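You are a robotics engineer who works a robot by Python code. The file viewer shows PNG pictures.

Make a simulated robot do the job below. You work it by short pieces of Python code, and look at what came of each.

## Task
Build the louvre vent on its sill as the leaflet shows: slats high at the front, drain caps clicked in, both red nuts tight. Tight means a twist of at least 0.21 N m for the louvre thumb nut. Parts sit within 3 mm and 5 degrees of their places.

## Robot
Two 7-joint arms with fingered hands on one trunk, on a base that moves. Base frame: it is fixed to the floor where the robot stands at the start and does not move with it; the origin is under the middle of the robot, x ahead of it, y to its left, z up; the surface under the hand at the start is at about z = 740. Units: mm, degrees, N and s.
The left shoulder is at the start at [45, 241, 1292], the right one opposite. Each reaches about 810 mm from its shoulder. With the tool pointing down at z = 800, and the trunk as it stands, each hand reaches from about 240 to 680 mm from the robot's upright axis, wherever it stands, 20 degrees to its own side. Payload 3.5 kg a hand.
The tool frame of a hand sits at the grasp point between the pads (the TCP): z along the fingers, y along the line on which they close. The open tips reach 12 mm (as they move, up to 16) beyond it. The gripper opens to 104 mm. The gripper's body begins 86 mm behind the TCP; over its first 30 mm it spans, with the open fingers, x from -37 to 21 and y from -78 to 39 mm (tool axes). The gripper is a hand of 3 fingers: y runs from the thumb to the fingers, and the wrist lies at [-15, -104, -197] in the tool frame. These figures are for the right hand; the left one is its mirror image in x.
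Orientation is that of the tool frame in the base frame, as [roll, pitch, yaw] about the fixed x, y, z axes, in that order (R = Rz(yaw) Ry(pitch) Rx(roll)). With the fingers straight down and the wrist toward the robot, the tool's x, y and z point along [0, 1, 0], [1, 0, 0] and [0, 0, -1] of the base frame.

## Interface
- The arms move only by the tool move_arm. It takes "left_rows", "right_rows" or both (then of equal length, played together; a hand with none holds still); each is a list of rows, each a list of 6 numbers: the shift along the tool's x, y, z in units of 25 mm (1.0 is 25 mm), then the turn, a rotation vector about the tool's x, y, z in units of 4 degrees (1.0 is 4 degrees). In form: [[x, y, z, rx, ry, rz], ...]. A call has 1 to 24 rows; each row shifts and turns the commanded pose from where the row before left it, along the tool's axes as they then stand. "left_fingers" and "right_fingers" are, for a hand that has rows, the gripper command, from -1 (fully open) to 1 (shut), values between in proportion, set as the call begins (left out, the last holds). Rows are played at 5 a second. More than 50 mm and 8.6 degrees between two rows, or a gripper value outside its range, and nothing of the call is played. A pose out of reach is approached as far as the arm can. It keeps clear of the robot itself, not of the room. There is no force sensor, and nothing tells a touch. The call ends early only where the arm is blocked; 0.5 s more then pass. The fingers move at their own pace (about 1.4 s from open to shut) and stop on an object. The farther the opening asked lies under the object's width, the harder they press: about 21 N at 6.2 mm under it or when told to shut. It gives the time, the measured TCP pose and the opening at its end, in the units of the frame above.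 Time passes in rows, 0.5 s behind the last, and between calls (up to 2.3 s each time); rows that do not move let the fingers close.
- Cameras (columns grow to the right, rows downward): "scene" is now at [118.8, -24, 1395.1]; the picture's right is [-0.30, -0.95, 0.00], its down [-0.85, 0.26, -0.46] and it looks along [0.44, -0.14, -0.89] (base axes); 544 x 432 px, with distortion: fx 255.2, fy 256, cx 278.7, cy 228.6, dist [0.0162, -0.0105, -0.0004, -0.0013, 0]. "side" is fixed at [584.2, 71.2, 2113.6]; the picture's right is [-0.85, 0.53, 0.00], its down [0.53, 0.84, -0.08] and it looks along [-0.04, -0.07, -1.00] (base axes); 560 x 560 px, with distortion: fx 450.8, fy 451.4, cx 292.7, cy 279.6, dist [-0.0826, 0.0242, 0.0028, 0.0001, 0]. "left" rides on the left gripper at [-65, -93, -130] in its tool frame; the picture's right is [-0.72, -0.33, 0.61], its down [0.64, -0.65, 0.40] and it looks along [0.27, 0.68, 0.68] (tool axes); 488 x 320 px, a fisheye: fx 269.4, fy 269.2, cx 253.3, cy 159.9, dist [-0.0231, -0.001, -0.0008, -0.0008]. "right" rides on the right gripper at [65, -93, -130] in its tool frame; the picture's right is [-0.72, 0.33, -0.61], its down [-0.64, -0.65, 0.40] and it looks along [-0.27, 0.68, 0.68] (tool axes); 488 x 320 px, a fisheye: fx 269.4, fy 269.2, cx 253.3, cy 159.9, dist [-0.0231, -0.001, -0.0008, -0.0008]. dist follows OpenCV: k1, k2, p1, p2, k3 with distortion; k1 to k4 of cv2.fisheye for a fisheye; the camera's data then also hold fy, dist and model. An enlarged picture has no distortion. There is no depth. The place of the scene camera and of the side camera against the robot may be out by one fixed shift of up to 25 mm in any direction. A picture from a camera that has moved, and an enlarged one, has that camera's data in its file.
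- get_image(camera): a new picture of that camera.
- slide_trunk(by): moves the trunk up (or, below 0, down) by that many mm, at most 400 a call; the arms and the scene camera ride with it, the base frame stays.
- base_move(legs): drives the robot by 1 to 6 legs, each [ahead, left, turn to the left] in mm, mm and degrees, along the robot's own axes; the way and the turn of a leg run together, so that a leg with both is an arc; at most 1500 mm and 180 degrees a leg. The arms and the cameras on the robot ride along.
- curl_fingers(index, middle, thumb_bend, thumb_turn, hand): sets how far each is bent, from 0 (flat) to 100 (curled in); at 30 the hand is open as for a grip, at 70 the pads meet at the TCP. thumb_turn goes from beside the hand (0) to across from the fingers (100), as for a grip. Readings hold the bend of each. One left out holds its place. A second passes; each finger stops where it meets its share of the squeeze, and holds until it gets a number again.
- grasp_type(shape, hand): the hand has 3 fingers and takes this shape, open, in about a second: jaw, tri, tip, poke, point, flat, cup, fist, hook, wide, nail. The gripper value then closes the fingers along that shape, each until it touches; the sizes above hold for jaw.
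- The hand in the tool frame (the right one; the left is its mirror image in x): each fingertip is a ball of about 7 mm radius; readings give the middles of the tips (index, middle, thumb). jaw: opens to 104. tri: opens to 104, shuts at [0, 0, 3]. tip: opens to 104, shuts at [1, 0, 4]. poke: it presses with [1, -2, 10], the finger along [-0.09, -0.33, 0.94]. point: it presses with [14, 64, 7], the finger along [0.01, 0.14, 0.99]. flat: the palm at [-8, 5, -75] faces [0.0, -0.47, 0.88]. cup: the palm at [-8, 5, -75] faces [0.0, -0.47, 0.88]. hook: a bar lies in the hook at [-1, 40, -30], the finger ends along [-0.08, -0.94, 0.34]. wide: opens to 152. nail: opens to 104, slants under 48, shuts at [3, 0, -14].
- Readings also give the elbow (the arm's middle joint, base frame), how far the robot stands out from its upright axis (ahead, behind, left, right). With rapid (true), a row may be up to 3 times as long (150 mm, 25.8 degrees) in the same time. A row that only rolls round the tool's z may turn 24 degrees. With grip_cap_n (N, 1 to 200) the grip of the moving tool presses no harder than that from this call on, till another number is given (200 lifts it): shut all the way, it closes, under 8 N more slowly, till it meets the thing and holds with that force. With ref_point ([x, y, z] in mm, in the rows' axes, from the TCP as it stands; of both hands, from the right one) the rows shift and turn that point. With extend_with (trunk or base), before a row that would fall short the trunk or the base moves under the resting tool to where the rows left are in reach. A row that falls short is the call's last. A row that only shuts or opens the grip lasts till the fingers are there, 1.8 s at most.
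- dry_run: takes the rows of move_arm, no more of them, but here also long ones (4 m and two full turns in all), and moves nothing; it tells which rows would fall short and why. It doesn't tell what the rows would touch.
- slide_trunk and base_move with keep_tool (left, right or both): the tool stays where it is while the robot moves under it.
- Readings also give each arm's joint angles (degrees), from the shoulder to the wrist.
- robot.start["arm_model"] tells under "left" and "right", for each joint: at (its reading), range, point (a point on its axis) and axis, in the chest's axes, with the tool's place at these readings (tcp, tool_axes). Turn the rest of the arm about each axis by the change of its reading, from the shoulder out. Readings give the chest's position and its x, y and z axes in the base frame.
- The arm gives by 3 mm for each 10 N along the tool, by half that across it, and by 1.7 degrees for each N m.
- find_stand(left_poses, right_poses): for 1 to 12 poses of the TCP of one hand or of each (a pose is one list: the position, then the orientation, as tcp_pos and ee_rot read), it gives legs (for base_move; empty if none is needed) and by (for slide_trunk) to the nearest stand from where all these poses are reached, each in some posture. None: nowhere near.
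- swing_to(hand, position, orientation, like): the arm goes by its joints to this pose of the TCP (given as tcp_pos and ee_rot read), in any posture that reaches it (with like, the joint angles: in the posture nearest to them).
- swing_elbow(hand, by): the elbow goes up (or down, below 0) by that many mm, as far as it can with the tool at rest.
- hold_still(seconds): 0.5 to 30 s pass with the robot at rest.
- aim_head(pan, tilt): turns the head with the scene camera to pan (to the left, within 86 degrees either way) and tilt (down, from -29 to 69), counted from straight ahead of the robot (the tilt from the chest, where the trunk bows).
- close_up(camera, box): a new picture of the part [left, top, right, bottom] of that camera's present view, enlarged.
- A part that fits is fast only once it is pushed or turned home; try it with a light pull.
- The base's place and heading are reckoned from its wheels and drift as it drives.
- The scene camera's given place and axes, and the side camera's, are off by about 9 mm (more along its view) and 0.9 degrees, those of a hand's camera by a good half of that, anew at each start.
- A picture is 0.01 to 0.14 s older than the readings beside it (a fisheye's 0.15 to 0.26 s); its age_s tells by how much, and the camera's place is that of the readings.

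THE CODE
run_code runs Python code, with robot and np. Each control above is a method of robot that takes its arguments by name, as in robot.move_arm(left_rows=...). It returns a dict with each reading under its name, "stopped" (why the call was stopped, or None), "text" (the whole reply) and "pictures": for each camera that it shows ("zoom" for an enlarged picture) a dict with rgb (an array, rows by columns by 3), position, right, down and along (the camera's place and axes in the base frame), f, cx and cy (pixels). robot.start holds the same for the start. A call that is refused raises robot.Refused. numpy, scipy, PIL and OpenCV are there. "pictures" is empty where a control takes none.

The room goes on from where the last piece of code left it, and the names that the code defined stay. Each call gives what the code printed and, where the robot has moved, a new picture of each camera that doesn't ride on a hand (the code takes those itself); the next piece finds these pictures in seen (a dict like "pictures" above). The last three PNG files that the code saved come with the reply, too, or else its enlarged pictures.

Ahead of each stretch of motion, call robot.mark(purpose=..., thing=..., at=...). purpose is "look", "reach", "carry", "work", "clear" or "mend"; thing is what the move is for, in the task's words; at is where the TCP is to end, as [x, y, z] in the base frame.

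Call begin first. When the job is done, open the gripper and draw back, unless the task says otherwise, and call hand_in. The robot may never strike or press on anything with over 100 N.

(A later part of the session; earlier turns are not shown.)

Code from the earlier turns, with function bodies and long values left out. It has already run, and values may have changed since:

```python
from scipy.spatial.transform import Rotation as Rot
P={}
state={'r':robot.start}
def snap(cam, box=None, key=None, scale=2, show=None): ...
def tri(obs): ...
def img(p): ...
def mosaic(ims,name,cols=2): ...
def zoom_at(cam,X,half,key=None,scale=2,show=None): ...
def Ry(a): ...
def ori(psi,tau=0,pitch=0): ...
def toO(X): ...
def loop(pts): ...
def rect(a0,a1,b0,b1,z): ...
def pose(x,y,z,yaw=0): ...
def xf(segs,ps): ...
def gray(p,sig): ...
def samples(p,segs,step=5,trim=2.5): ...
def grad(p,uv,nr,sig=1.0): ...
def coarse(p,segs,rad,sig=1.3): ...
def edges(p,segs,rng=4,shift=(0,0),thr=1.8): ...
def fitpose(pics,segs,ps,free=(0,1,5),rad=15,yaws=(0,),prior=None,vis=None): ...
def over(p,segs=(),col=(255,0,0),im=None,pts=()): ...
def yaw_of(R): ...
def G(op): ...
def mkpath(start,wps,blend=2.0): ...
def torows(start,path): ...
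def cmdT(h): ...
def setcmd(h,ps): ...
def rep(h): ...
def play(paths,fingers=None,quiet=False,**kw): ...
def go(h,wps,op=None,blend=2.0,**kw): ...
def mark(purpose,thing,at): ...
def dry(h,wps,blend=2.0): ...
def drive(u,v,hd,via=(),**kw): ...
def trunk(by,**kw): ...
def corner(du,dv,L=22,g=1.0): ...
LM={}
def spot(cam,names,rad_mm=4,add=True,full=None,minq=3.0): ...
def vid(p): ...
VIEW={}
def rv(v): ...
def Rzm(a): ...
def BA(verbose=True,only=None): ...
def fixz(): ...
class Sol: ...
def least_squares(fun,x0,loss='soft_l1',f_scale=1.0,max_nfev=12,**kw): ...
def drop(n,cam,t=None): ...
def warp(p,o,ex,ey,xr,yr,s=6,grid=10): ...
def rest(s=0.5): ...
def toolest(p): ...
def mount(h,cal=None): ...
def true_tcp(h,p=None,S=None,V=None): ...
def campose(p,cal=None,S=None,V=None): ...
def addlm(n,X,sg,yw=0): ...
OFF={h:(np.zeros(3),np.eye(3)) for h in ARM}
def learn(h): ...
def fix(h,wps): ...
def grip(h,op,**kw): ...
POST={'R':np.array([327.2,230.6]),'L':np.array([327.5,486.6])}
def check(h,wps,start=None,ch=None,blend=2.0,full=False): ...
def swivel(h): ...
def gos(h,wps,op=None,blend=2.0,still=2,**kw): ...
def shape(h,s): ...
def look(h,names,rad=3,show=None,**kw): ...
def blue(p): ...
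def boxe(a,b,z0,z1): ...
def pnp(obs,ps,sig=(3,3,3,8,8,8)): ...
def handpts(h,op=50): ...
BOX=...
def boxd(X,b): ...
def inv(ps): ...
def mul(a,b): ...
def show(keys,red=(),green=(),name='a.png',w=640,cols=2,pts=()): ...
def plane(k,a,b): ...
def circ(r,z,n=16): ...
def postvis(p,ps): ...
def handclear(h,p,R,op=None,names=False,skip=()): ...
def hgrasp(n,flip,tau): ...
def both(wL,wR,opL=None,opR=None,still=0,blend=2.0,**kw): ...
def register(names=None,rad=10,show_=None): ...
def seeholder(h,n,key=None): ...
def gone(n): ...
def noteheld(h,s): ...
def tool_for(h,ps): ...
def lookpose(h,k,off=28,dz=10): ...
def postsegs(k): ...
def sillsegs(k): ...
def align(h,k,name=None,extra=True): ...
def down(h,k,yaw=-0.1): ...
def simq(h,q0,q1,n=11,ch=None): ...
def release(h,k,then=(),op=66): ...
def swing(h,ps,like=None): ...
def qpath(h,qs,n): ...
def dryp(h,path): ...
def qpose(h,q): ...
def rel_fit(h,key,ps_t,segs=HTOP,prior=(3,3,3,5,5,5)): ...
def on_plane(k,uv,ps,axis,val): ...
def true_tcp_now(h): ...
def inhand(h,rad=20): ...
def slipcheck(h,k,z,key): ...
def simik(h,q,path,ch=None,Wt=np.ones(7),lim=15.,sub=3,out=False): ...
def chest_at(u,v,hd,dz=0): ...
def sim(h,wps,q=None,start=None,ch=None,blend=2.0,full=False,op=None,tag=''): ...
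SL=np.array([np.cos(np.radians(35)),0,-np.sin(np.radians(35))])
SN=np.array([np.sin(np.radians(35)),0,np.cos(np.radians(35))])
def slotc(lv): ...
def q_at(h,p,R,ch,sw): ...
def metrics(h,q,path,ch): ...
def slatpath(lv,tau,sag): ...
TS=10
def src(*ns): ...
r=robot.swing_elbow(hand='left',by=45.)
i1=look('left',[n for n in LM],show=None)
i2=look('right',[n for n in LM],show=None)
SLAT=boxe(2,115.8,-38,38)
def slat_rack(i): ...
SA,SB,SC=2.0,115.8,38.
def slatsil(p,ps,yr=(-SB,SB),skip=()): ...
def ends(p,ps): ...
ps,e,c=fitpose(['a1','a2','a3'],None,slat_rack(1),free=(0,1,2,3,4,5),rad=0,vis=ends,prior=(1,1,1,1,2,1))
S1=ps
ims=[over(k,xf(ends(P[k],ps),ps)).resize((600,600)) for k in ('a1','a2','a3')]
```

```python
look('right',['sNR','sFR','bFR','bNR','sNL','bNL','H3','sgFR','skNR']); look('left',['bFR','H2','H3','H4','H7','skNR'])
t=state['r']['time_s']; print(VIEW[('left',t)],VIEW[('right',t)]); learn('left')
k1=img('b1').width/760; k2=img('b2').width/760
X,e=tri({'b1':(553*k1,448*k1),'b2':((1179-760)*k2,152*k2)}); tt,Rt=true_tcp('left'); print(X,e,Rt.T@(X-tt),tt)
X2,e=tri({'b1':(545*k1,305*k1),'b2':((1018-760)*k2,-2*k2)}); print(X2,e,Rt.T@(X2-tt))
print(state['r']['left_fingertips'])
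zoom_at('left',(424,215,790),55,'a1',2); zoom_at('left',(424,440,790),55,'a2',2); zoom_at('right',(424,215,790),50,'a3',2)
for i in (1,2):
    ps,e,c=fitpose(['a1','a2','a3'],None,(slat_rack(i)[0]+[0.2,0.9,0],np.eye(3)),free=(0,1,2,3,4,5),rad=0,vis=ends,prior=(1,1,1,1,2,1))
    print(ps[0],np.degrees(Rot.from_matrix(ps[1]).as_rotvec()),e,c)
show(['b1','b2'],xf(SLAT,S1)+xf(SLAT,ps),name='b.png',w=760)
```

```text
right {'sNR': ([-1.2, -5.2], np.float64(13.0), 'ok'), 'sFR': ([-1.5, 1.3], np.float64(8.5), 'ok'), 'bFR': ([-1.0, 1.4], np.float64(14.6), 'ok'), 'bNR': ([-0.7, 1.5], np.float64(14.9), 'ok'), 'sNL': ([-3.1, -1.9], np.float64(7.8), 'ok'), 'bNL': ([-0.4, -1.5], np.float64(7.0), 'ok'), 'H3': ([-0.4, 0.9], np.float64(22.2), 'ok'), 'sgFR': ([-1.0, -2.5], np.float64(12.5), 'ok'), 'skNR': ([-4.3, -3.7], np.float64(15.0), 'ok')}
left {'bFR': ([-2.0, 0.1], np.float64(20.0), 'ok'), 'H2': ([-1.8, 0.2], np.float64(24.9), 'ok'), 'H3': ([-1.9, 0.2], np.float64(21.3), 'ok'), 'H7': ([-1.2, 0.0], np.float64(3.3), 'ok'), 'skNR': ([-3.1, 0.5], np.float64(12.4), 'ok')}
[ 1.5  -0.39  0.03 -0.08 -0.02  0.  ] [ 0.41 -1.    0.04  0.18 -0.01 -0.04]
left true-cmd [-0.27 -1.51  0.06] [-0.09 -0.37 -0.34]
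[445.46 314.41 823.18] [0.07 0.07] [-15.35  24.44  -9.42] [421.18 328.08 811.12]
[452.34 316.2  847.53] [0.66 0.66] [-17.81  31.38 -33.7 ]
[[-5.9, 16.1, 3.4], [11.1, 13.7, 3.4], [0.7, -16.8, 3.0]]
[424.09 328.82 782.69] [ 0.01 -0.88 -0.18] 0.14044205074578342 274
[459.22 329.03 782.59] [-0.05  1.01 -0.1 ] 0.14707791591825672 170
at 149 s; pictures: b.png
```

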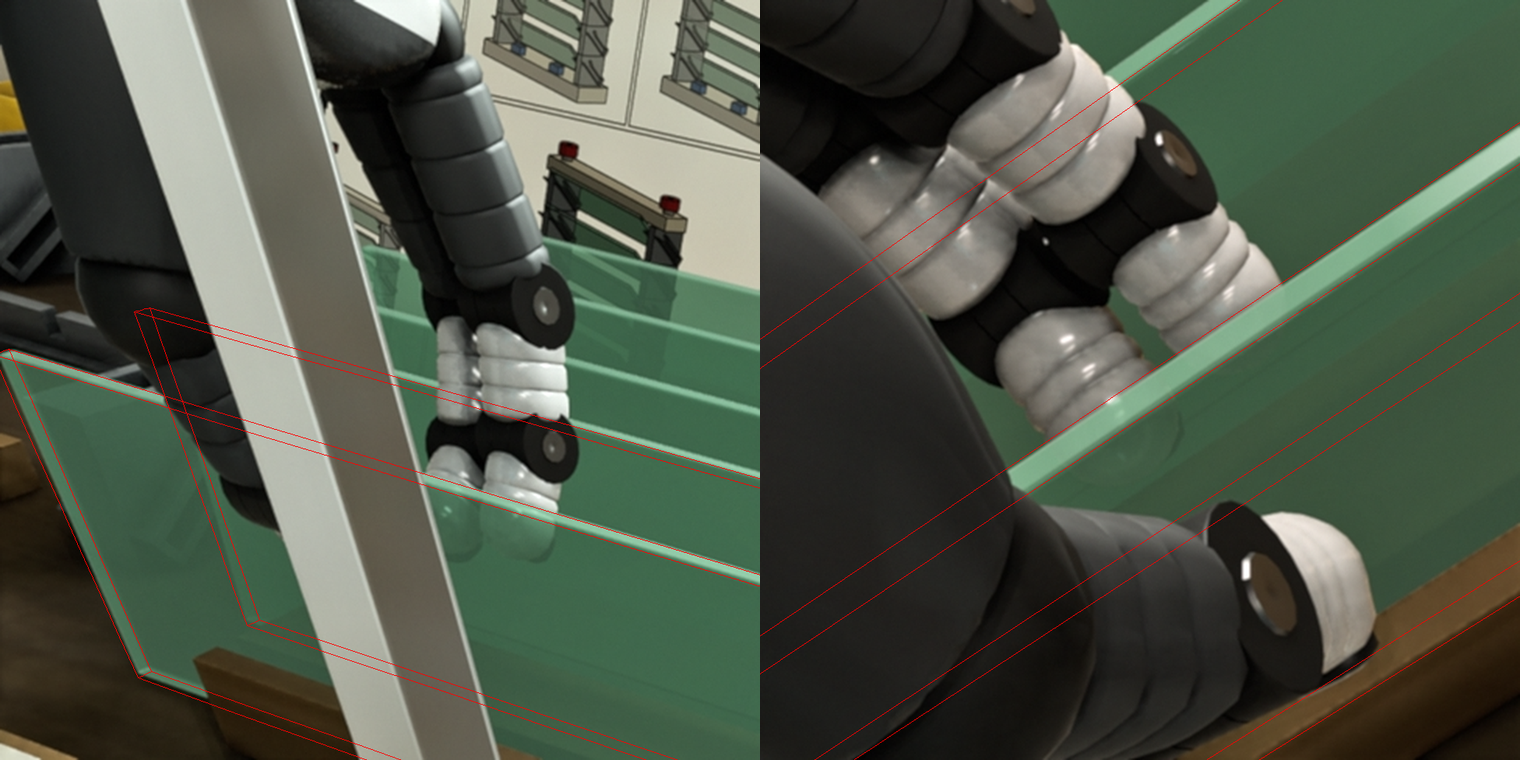

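```python
print(P['l1']['read']['left_fingertips'])
drop('sNR','right')
OFF['left']=(np.array([-0.3,0.5,0.6]),Rzm(0.0))
c0=np.array([423.8,329.7,809.0])
play({'left':[cmdT('left')]+[(c0+OFF['left'][0],ori(0,TS))]*2},{'left':1.0},grip_cap_n=200)
rest(0.5); rep('left'); print(state['r']['left_fingertips'],state['r']['left_bend'])
look('left',['bFR','H2','H3','H4','H7','skNR']); learn('left')
zoom_at('left',(424,215,790),55,'a1',2); zoom_at('left',(424,440,790),55,'a2',2)
ps,e,c=fitpose(['a1','a2'],None,S1,free=(0,1,2,3,4,5),rad=0,vis=ends,prior=(1,1,1,1,2,1))
print(ps[0],np.degrees(Rot.from_matrix(ps[1]).as_rotvec()),e,c)
zoom_at('right',(430,329,825),42,'b1',2); zoom_at('left',(430,329,815),55,'b2',2)
show(['b1','b2','a1','a2'],xf(SLAT,ps),name='b.png',w=600)
```

```text
[[-5.9, 16.1, 3.4], [11.1, 16.3, 3.6], [0.7, -16.8, 3.0]]
left t=150.2 tcp [422.84 329.16 810.  ] off cmd [-0.66 -1.04  0.4 ] [-0.2   0.1   0.04] open 0.0 q [42, 18, -62, 71, 17, -49, 59] elbow [ 113.  552. 1071.] chest z 1292.9
left t=150.7 tcp [422.99 329.33 810.1 ] off cmd [-0.51 -0.87  0.5 ] [-0.1   0.1   0.04] open 0.0 q [42, 18, -62, 71, 17, -49, 59] elbow [ 111.  554. 1070.] chest z 1292.9
[[-0.8, 6.1, 3.3], [11.0, 6.9, 3.7], [0.2, -6.0, 3.4]] [70.0, 70.0, 70.0, 100.0]
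left {'bFR': ([-1.4, 0.1], np.float64(19.5), 'ok'), 'H2': ([-1.2, 0.2], np.float64(23.9), 'ok'), 'H3': ([-1.2, 0.2], np.float64(21.8), 'ok'), 'H7': ([-0.7, 0.1], np.float64(2.6), 'BAD'), 'skNR': ([-2.7, 0.5], np.float64(12.9), 'ok')}
left true-cmd [ 1.18 -1.07  0.13] [-0.11  0.06 -0.14]
[425.25 329.75 782.15] [ 0.39 -0.39  0.32] 0.07930561888835982 191
at 151 s; pictures: scene, side, b.png
```

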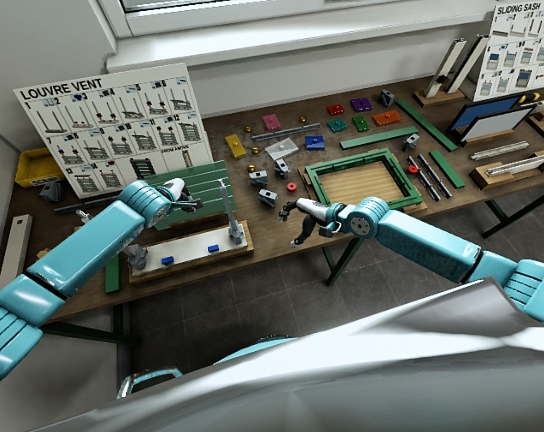

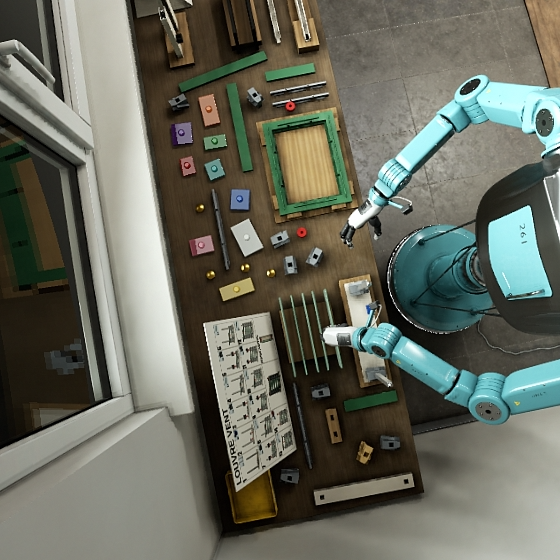

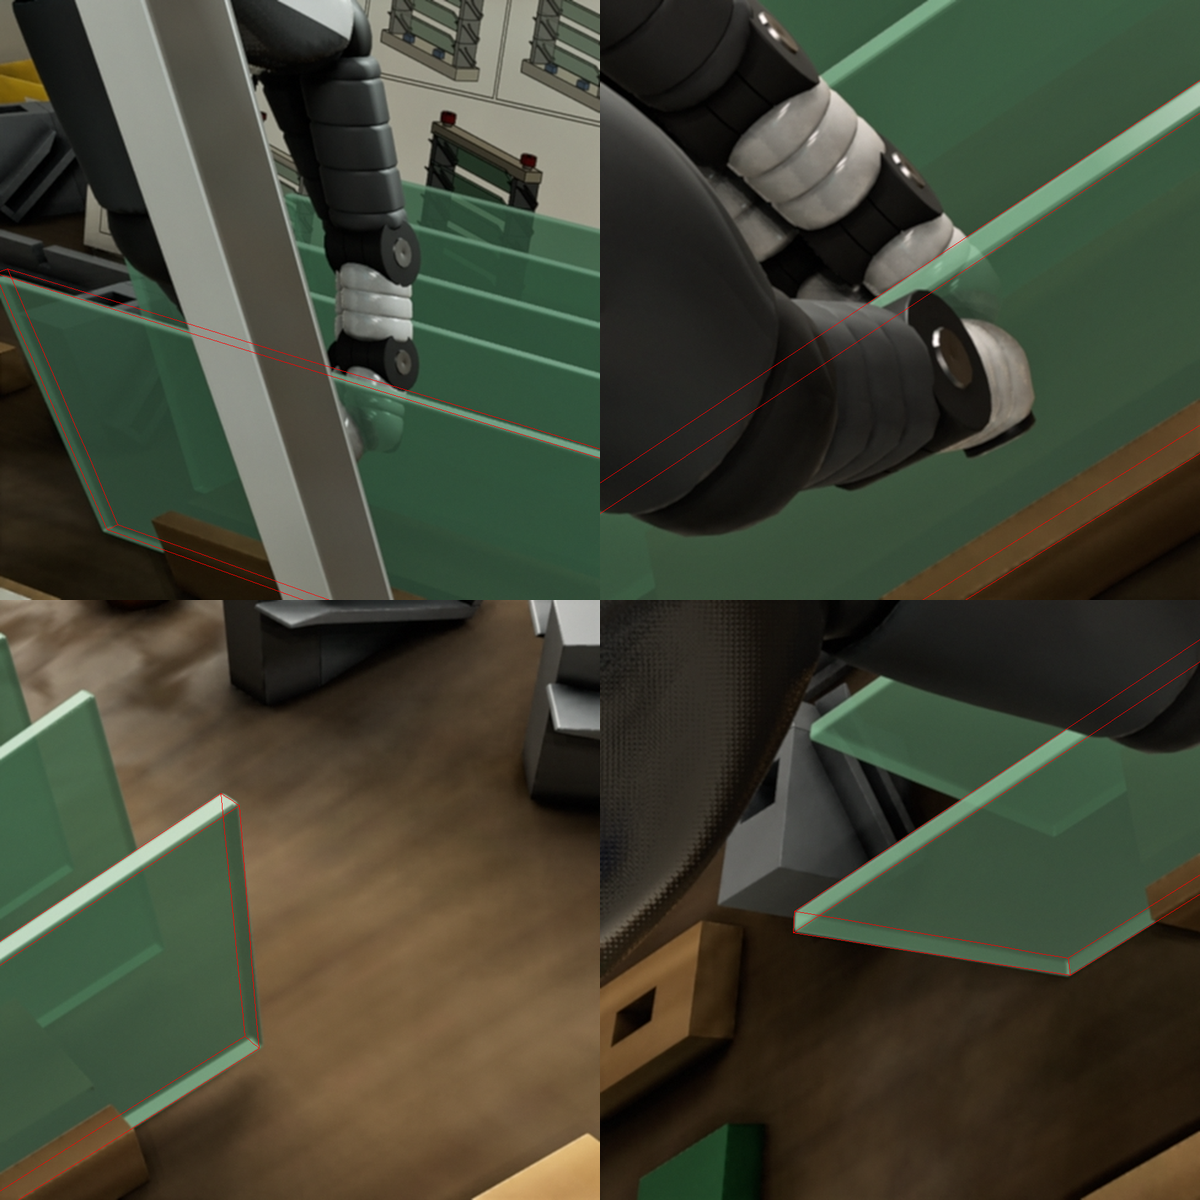

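```python
HS={'left':mul(inv(true_tcp('left',P['a1'])),ps)}
def slatnow(h='left',rad=0,keys=('a1','a2'),half=55,prior=(1,1,1,3,3,3),quiet=False):
    t0=true_tcp(h); ps0=mul(t0,HS[h])
    for k,y in zip(keys,(-112,112)): zoom_at(h,ps0[0]+ps0[1]@[0,y,5],half,k,2)
    ps=mul(true_tcp(h,P[keys[0]]),HS[h]); ps1=ps
    ps,e,c=fitpose(list(keys),None,ps,free=(0,1,2,3,4,5),rad=rad,vis=ends,prior=prior)
    d=mul(inv(ps1),ps); print('slat moved in hand',d[0],np.degrees(Rot.from_matrix(d[1]).as_rotvec()),round(e,2),c)
    return ps
mark('carry','slat',slotc(1)-SL*41)
c,Rc=cmdT('left')
gos('left',[(c+[0,0,12],Rc,8),(c+[0,0,40],Rc,20)],blend=1.5,still=2)
ps=slatnow(rad=12); print(state['r']['left_fingertips'])
show(['a1','a2'],xf(SLAT,ps),name='b.png',w=700)
```

```text
left t=152.4 tcp [423.   329.01 848.3 ] off cmd [-0.5  -1.19 -1.3 ] [-0.1   0.1   0.04] open 0.0 q [44, 21, -60, 79, 19, -56, 59] elbow [ 116.  568. 1078.] chest z 1292.9
slat moved in hand [-0.44 -4.31  0.26] [ 0.03 -0.76  3.02] 0.14 123
[[-2.5, 7.4, 4.3], [11.2, 5.5, 3.6], [-0.1, -6.4, 3.4]]
at 152 s; pictures: scene, side, b.png
```

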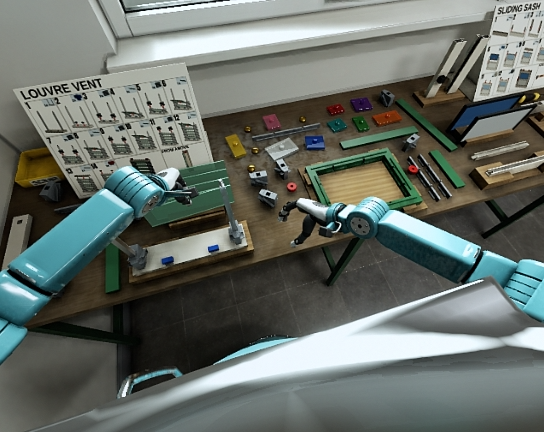

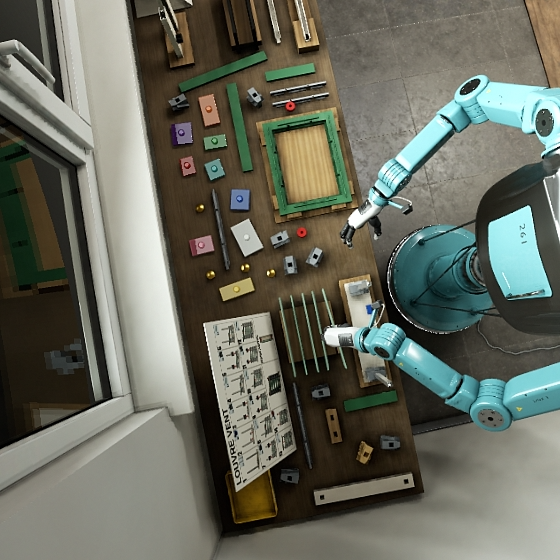

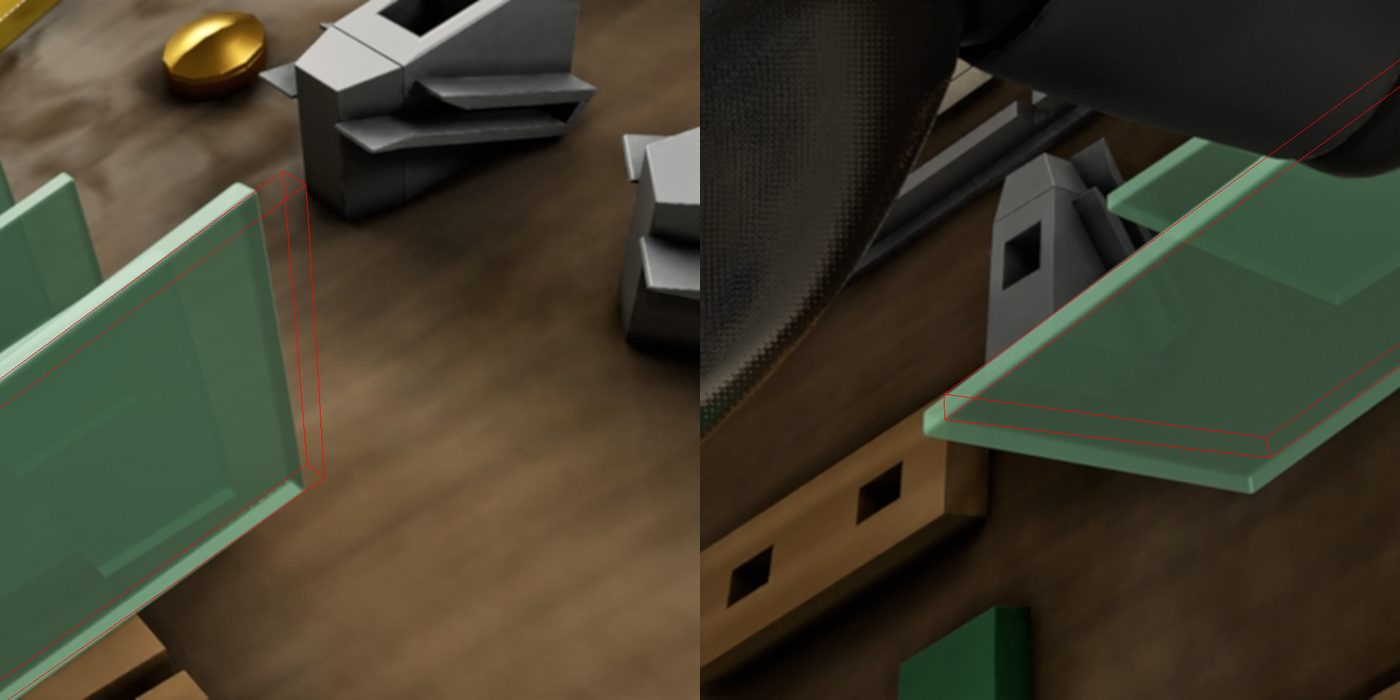

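```python
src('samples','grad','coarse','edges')
def rot_about(ps,c,w): R=rv(np.array(w,float)); return c+R@(ps[0]-c),R@ps[1]
from scipy.ndimage import gaussian_filter, map_coordinates
def slatsearch(keys,ps0,piv,rng=(4,14,12),tr=(1.5,2,2.5),n=2500,seed=0):
    """random search, then narrowing, on the slat's outline; turns are about the pinch, in the slat's axes"""
    rs=np.random.RandomState(seed); G_={}
    for k in keys:
        im=P[k]['rgb'].astype(float); g=im[...,1]-im[...,0]; L=im.mean(2); G_[k]={}
        for s in (6,2.5):
            G_[k][s]=[np.stack([gaussian_filter(a,s,order=o) for a in (g*2,L)])*s for o in((0,1),(1,0))]
    def mk(x):
        R=ps0[1]@rv(x[3:])@ps0[1].T; return piv+R@(ps0[0]-piv)+ps0[1]@x[:3],R@ps0[1]
    SG={k:np.array(ends(P[k],ps0)) for k in keys}; tt=np.linspace(.05,.95,10); CP={k:campose(P[k]) for k in keys}
    def score(x,s):
        t,R=mk(x); tot=0
        for k in keys:
            p=P[k]; S=SG[k]; X=(S[:,0,None]+tt[None,:,None]*(S[:,1]-S[:,0])[:,None])@R.T+t; c,Rc=CP[k]; w=(X-c)@Rc
            uv=np.stack([w[...,0]/w[...,2]*p['f']+p['cx'],w[...,1]/w[...,2]*p['f']+p['cy']],-1); d=uv[:,-1]-uv[:,0]; d/=np.linalg.norm(d,axis=1)[:,None]+1e-9
            h,wd=p['rgb'].shape[:2]; i=np.round(uv[...,1]).astype(int); j=np.round(uv[...,0]).astype(int); ok=(i>=0)&(i<h)&(j>=0)&(j<wd)&(w[...,2]>0); i=np.clip(i,0,h-1); j=np.clip(j,0,wd-1)
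            gx,gy=G_[k][s]; v=np.sqrt(((gx[:,i,j]*-d[:,1,None]+gy[:,i,j]*d[:,0,None])**2).sum(0)); tot+=(np.minimum(v,14)*ok).sum()
        return tot
    sc=np.r_[tr,rng]; X=rs.uniform(-1,1,(n,6))*sc; f=np.array([score(x,6) for x in X])
    for it,(s,a) in enumerate(((6,.25),(6,.12),(2.5,.08),(2.5,.04),(2.5,.02))):
        top=X[np.argsort(-f)[:15]]; X=np.r_[top,np.repeat(top,30,0)+rs.randn(450,6)*sc*a]; f=np.array([score(x,s) for x in X])
    x=X[f.argmax()]; print('search',x,round(f.max())); return mk(x)
t0=true_tcp('left',P['a1']); ps0=mul(t0,HS['left'])
ps=slatsearch(['a1','a2'],ps0,t0[0]+t0[1]@[0,0,3.4])
ps,e,c=fitpose(['a1','a2'],None,ps,free=(0,1,2,3,4,5),rad=0,vis=ends,prior=(1,1,1,2,2,2)); d=mul(inv(ps0),ps); print(d[0],np.degrees(Rot.from_matrix(d[1]).as_rotvec()),e,c)
show(['a1','a2'],xf(SLAT,ps),name='b.png',w=700)
```

```text
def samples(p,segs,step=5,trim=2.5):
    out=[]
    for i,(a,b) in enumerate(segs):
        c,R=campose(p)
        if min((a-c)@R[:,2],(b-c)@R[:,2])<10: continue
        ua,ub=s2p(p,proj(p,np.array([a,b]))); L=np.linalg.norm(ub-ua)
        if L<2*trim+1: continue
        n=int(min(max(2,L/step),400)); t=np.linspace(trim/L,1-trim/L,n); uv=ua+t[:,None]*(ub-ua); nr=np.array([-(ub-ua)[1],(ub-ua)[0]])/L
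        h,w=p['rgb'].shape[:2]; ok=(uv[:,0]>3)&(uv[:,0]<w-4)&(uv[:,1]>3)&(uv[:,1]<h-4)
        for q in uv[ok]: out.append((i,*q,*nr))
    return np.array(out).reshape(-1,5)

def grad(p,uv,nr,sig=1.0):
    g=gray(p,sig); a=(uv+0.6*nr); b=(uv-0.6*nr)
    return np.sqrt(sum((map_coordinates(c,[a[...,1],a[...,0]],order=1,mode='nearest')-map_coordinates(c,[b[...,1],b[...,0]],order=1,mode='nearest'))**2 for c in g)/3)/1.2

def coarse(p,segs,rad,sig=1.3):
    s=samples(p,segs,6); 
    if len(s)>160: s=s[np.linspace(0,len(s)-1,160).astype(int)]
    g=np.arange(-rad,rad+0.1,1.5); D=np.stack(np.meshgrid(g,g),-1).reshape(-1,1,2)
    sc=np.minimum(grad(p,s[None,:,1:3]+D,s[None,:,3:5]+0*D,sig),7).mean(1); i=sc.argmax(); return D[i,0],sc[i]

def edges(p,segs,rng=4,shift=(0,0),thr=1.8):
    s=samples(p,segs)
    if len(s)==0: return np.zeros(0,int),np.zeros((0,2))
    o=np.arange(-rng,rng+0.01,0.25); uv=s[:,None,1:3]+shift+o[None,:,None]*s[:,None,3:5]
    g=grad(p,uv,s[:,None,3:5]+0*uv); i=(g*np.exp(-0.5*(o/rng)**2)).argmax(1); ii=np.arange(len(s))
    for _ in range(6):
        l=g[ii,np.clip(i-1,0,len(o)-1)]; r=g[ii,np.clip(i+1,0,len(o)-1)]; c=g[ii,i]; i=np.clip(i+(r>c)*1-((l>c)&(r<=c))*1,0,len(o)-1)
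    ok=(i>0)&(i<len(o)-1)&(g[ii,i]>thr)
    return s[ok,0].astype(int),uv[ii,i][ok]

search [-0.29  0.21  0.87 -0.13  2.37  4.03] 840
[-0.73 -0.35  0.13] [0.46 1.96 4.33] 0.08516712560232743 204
at 152 s; pictures: b.png
```

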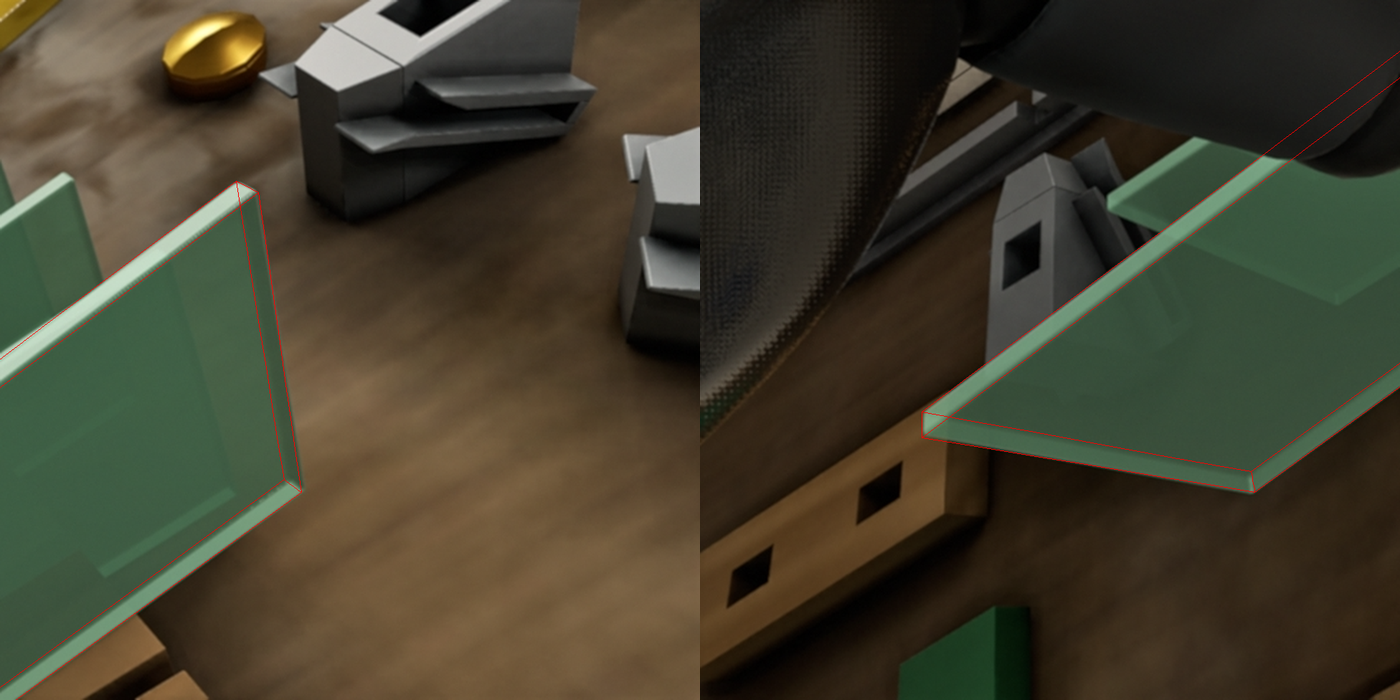

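```python
HS['left']=mul(inv(t0),ps)
VC=(POST['L'][1]+POST['R'][1])/2; YAW=np.degrees(np.arctan2(-(POST['L'][0]-POST['R'][0]),POST['L'][1]-POST['R'][1])); print(VC,YAW)
def sp(u,z,pitch,v=None): return np.array([u,VC if v is None else v,z]),Rzm(YAW)@Ry(-pitch)
def sslot(lv,s,n=0,dp=0):
    """slat with its leading edge at s along the slot, n above it"""
    R=Rzm(YAW)@Ry(-55-dp); return slotc(lv)+SL*s+SN*n+R@[0,0,38],R
def tf(ps,sp_=None,h='left'):
    t=mul(ps,inv(HS[h])); return (t[0],t[1]) if sp_ is None else (t[0],t[1],sp_)
def carry(lv,us):
    zt=769.4+42*lv
    return [tf(sp(us-4,zt+50,5,VC-12)),tf(sp(385,zt+58,22)),tf(sp(315,zt+56,46)),tf(sslot(lv,-48,12)),tf(sslot(lv,-42,2),20)]
state['op']=2
W=carry(1,424); q=sim('left',W,op=2,full=True); q=sim('left',[tf(sslot(1,24),10)],q=q,op=2); dry('left',W)
def slatclear(path,lv,h='left',obst=None):
    g=np.array([(0,y,z) for y in np.r_[-SB,np.linspace(-110,110,8),SB] for z in np.linspace(-38,38,9)]); o={}
    B={'post'+k:((POST[k][0]-6,POST[k][1]-6,769),(POST[k][0]+6,POST[k][1]+6,1012)) for k in POST}
    B.update({'hold'+k:((POST[k][0]-26,POST[k][1]-19,769),(POST[k][0]+26,POST[k][1]+19,769.4+42*lv)) for k in POST}); B['slats']=BOX['slats']
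    for w in path:
        t,R=mul(w,HS[h]); X=g@R.T+t
        for k,b in B.items(): o[k]=min(o.get(k,99),round(float(boxd(X,b).min()-2),1))
    print(o)
slatclear(mkpath(cmdT('left'),W),1)
```

```text
358.6 -0.24638377240045437
[421. 333. 858.] [ 43.  23. -60.  83.  19. -56.  59.] [ 112.  579. 1078.] {}
[414. 343. 879.] [ 41.  28. -60.  91.  15. -55.  60.] [  98.  604. 1078.] {}
[397. 352. 891.] [ 35.  33. -59. 100.   5. -52.  64.] [  72.  626. 1071.] {}
[376. 357. 893.] [ 27.  35. -57. 106. -11. -49.  70.] [  36.  636. 1057.] {}
[351. 359. 892.] [ 17.  35. -54. 109. -30. -45.  78.] [  -3.  638. 1042.] {}
[324. 359. 889.] [  8.  34. -51. 109. -51. -41.  88.] [ -46.  633. 1030.] {}
[294. 359. 884.] [ -0.  32. -50. 107. -77. -40. 104.] [ -83.  627. 1024.] {}
[261. 359. 871.] [ -4.  32. -54. 101. -97. -47. 120.] [-101.  626. 1024.] {}
[242. 359. 858.] [  -5.   32.  -57.   97. -105.  -52.  127.] [-105.  622. 1023.] {}
[240. 359. 853.] [  -4.   31.  -58.   95. -106.  -53.  128.] [-104.  620. 1022.] {}
 left 10 rows; margin 35 (j4) min|q6| 40 err 0.0 {} q [-4, 31, -58, 95, -106, -53, 128] elbow [-104.  620. 1022.]
 left 9 rows; margin 34 (j7) min|q6| 53 err 0.0 {} q [5, 25, -59, 78, -109, -53, 138] elbow [ -61.  591. 1009.]
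10 rows: every row is in reach
left fingertips at the last pose, as now bent (base frame): [[353.0, 243.0, 856.0], [360.0, 255.0, 854.0], [348.0, 249.0, 845.0]]
{'postR': 4.1, 'postL': 4.0, 'holdR': 6.6, 'holdL': 6.7, 'slats': 24.2}
at 152 s; pictures: scene, side
```

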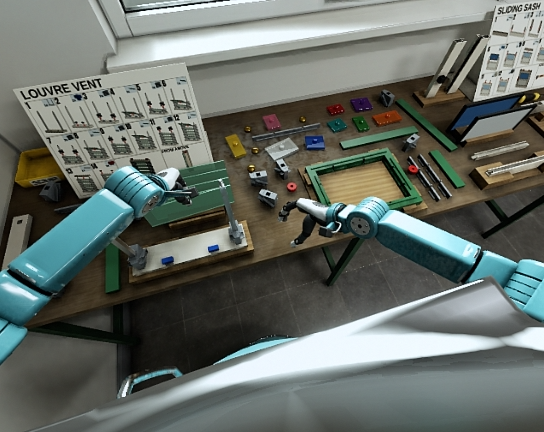

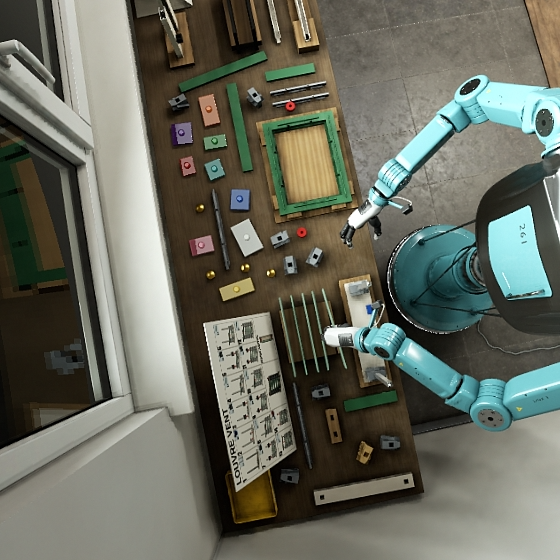

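```python
OFF['left']=(np.array([-0.6,0.9,0.7]),np.eye(3))
def carry(lv,us,n=20):
    zt=769.4+42*lv
    return [tf(sp(us-4,zt+52,4,VC-10),35),tf(sp(390,zt+68,22),14),tf(sp(310,zt+70,46),14),tf(sslot(lv,-52,n),14)]
W=carry(1,424); W=[(w[0],w[1],s) for w,s in zip(W,(35,22,20,22))]
slatclear(mkpath(cmdT('left'),W),1)
gos('left',fix('left',W),still=2)
snap('left',None,'l1',2,'a.png'); snap('right',None,'r1',2,'b.png'); zoom_at('scene',(300,358,820),90,'sz',2,'c.png'); print(state['r']['left_fingertips'])
```

```text
{'postR': 4.0, 'postL': 4.0, 'holdR': 23.7, 'holdL': 23.7, 'slats': 23.5}
left t=155.5 tcp [240.3  357.56 872.9 ] off cmd [-0.96 -2.32 -1.46] [ 0.07  0.29 -0.11] open 0.0 q [-4, 34, -58, 100, -102, -53, 123] elbow [-102.  632. 1030.] chest z 1293.0
[[-2.5, 7.4, 4.3], [11.2, 5.5, 3.6], [1.5, -5.5, 2.4]]
at 156 s; pictures: scene, side, a.png, b.png, c.png
```

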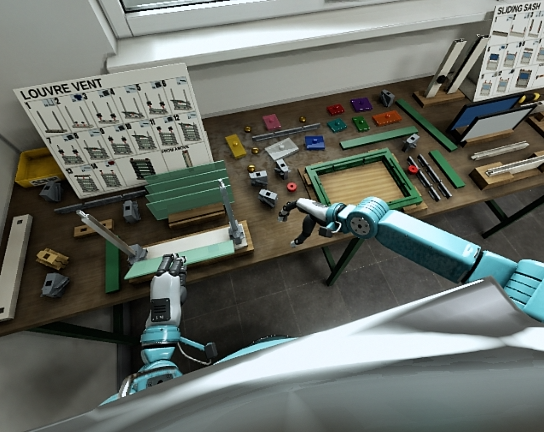

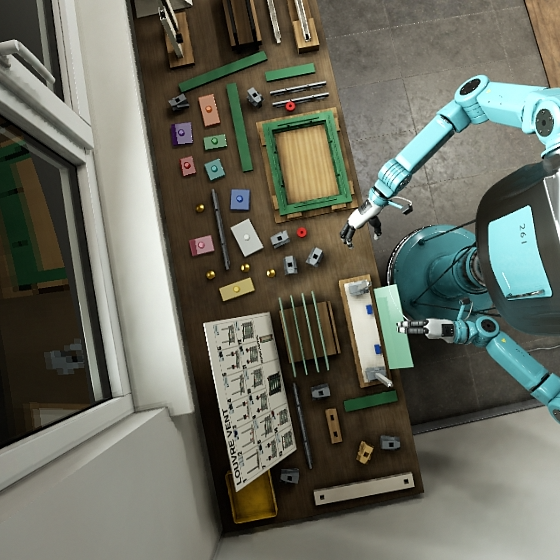

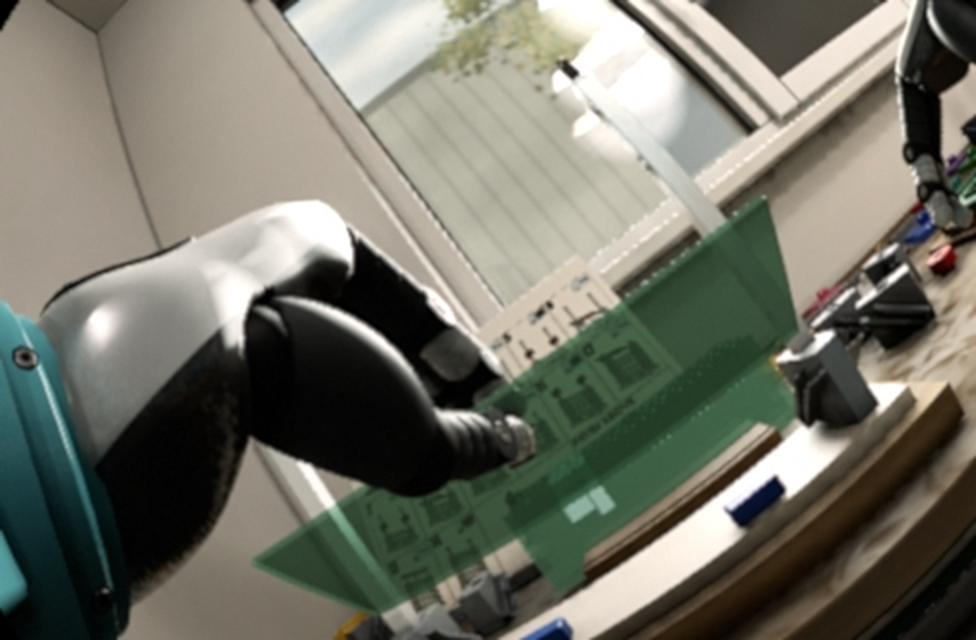

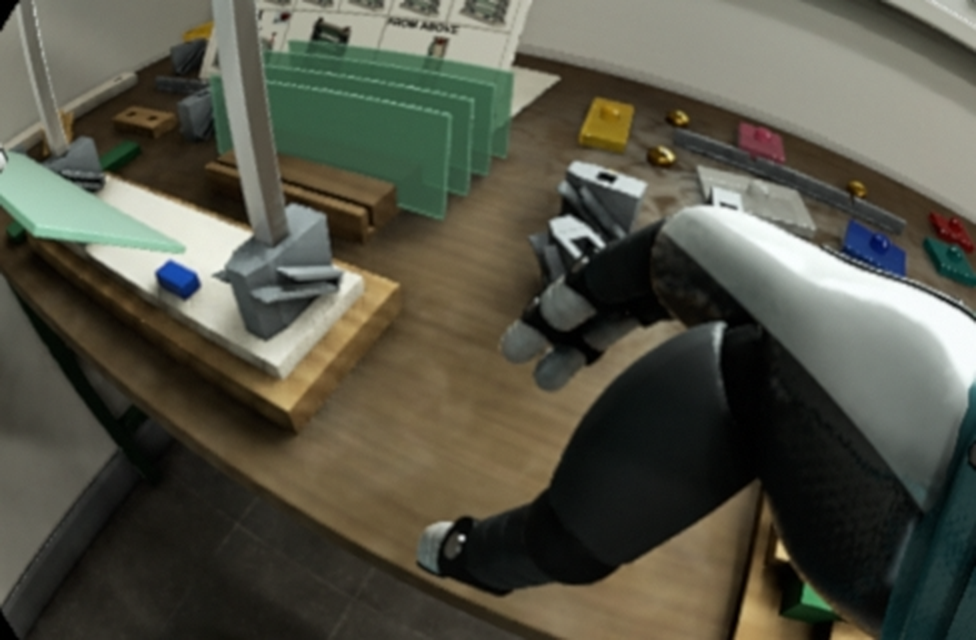

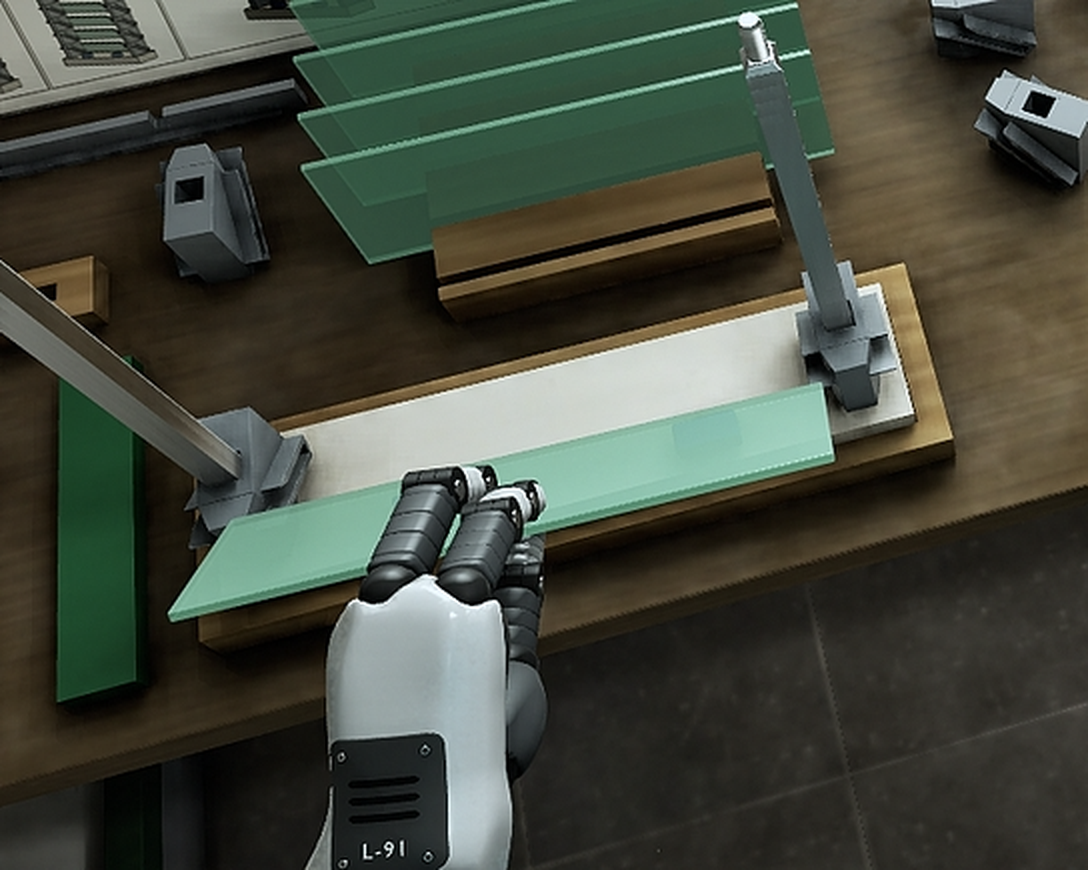

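```python
register(['sNR','bFR','H3','H2','H7','bNR','bNL','sgNR','sgNL','skNR','H4'])
i1=look('left',['sNR','bFR','bNR','H2','H3','H4']); i2=look('right',['sFR','bFR','bNR','sNR','H3','H7','sgFR','skNR'])
t=state['r']['time_s']; print(VIEW.get(('left',t)),VIEW.get(('right',t)))
mosaic(i1+i2,'c.png',7)
t0=true_tcp('left'); ps0=mul(t0,HS['left'])
for k,y in zip(('a1','a2'),(-112,112)): zoom_at('left',ps0[0]+ps0[1]@[0,y,0],60,k,2)
zoom_at('right',ps0[0]+ps0[1]@[0,-112,-20],55,'a3',2)
zoom_at('scene',ps0[0]+ps0[1]@[0,-112,-10],46,'a4',2); zoom_at('scene',ps0[0]+ps0[1]@[0,112,-10],46,'a5',2)
t0=true_tcp('left',P['a1']); ps0=mul(t0,HS['left'])
ps=slatsearch(['a1','a2'],ps0,t0[0]+t0[1]@[0,0,3.4],rng=(4,14,8))
def rels(ps,lv):
    R0=Rzm(YAW)@Ry(-55); o=[]
    for y in (-SB,SB):
        X=ps[0]+ps[1]@[0,y,-38]-slotc(lv)-Rzm(YAW)@[0,y,0]; o.append((round(X@SL,1),round(X@SN,1),round(X[1],1)))
    print('leading corners (s,n,v): right',*o[0],' left',*o[1],' turn (about normal, length, slot)',np.degrees(Rot.from_matrix(R0.T@ps[1]).as_rotvec()))
for keys in (['a1','a2'],['a3','a4','a5'],['a1','a2','a3','a4','a5']):
    p2,e,c=fitpose(keys,None,ps,free=(0,1,2,3,4,5),rad=0 if len(keys)==2 else 6,vis=ends,prior=(2,2,2,3,3,3)); d=mul(inv(ps0),p2); print(keys,d[0],np.degrees(Rot.from_matrix(d[1]).as_rotvec()),round(e,2),c); rels(p2,1)
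show(['a1','a2','a3','a4','a5'],xf(SLAT,p2),name='b.png',w=600,cols=3)
```

```text
scene {'sNR': ([-0.6, 0.9], np.float64(27.7), 'ok'), 'bFR': ([-0.4, 0.4], np.float64(29.5), 'ok'), 'H3': ([-0.3, 0.3], np.float64(27.8), 'ok')}
scene {'H2': ([0.2, -0.2], np.float64(29.2), 'ok'), 'H7': ([-0.5, -0.3], np.float64(15.9), 'ok'), 'bNR': ([0.4, -0.3], np.float64(22.9), 'ok'), 'bNL': ([-0.3, -0.8], np.float64(4.2), 'BAD'), 'sgNR': ([-0.5, -0.5], np.float64(16.0), 'ok'), 'sgNL': ([0.1, -0.6], np.float64(16.0), 'ok'), 'skNR': ([-2.6, 0.2], np.float64(4.3), 'BAD'), 'H4': ([0.1, 0.2], np.float64(28.3), 'ok')}
stand 3 [0.45 1.76 0.25]
('scene', 155.5) [ 0.    0.    0.04  0.02 -0.02  0.  ]
rms 0.27 []
base [-127.12  241.8    -0.09]
left {'sNR': ([-1.3, -3.1], np.float64(13.1), 'ok'), 'bFR': ([-0.0, -1.4], np.float64(0.2), 'BAD'), 'bNR': ([-0.7, -1.5], np.float64(5.3), 'ok'), 'H2': ([-2.5, -0.7], np.float64(34.8), 'ok'), 'H3': ([-3.3, -0.6], np.float64(31.1), 'ok'), 'H4': ([-3.1, -0.2], np.float64(24.3), 'BAD')}
right {'sFR': ([-1.6, 0.4], np.float64(9.0), 'ok'), 'bFR': ([-1.0, 0.4], np.float64(14.4), 'ok'), 'bNR': ([-0.6, 0.6], np.float64(14.6), 'ok'), 'sNR': ([-1.1, 0.9], np.float64(6.1), 'ok'), 'H3': ([-0.5, 0.4], np.float64(20.8), 'ok'), 'H7': ([-2.6, -3.5], np.float64(7.2), 'ok'), 'sgFR': ([-1.5, -3.6], np.float64(10.0), 'ok'), 'skNR': ([-4.7, -4.8], np.float64(12.5), 'ok')}
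[ 1.17  1.36  0.18  0.02 -0.14 -0.  ] [ 0.55 -1.1  -0.25  0.23 -0.09  0.1 ]
search [ 0.69 -0.48 -0.62  0.59  6.3  -0.98] 814
['a1', 'a2'] [-2.51  0.96 -0.01] [-0.41  5.81 -1.67] 0.1 174
leading corners (s,n,v): right -53.6 8.2 0.8  left -51.6 15.5 0.7  turn (about normal, length, slot) [-0.39  6.04 -1.83]
['a3', 'a4', 'a5'] [-2.87 -0.39  0.06] [ 0.2   7.46 -1.4 ] 0.15 208
leading corners (s,n,v): right -52.6 7.2 -0.1  left -53.0 13.6 -0.2  turn (about normal, length, slot) [ 0.21  7.68 -1.56]
['a1', 'a2', 'a3', 'a4', 'a5'] [-3.01  0.52 -0.44] [ 0.01  7.42 -1.34] 0.19 332
leading corners (s,n,v): right -52.4 7.2 0.6  left -52.1 13.3 0.5  turn (about normal, length, slot) [ 0.02  7.64 -1.5 ]
at 156 s; pictures: c.png, b.png
```

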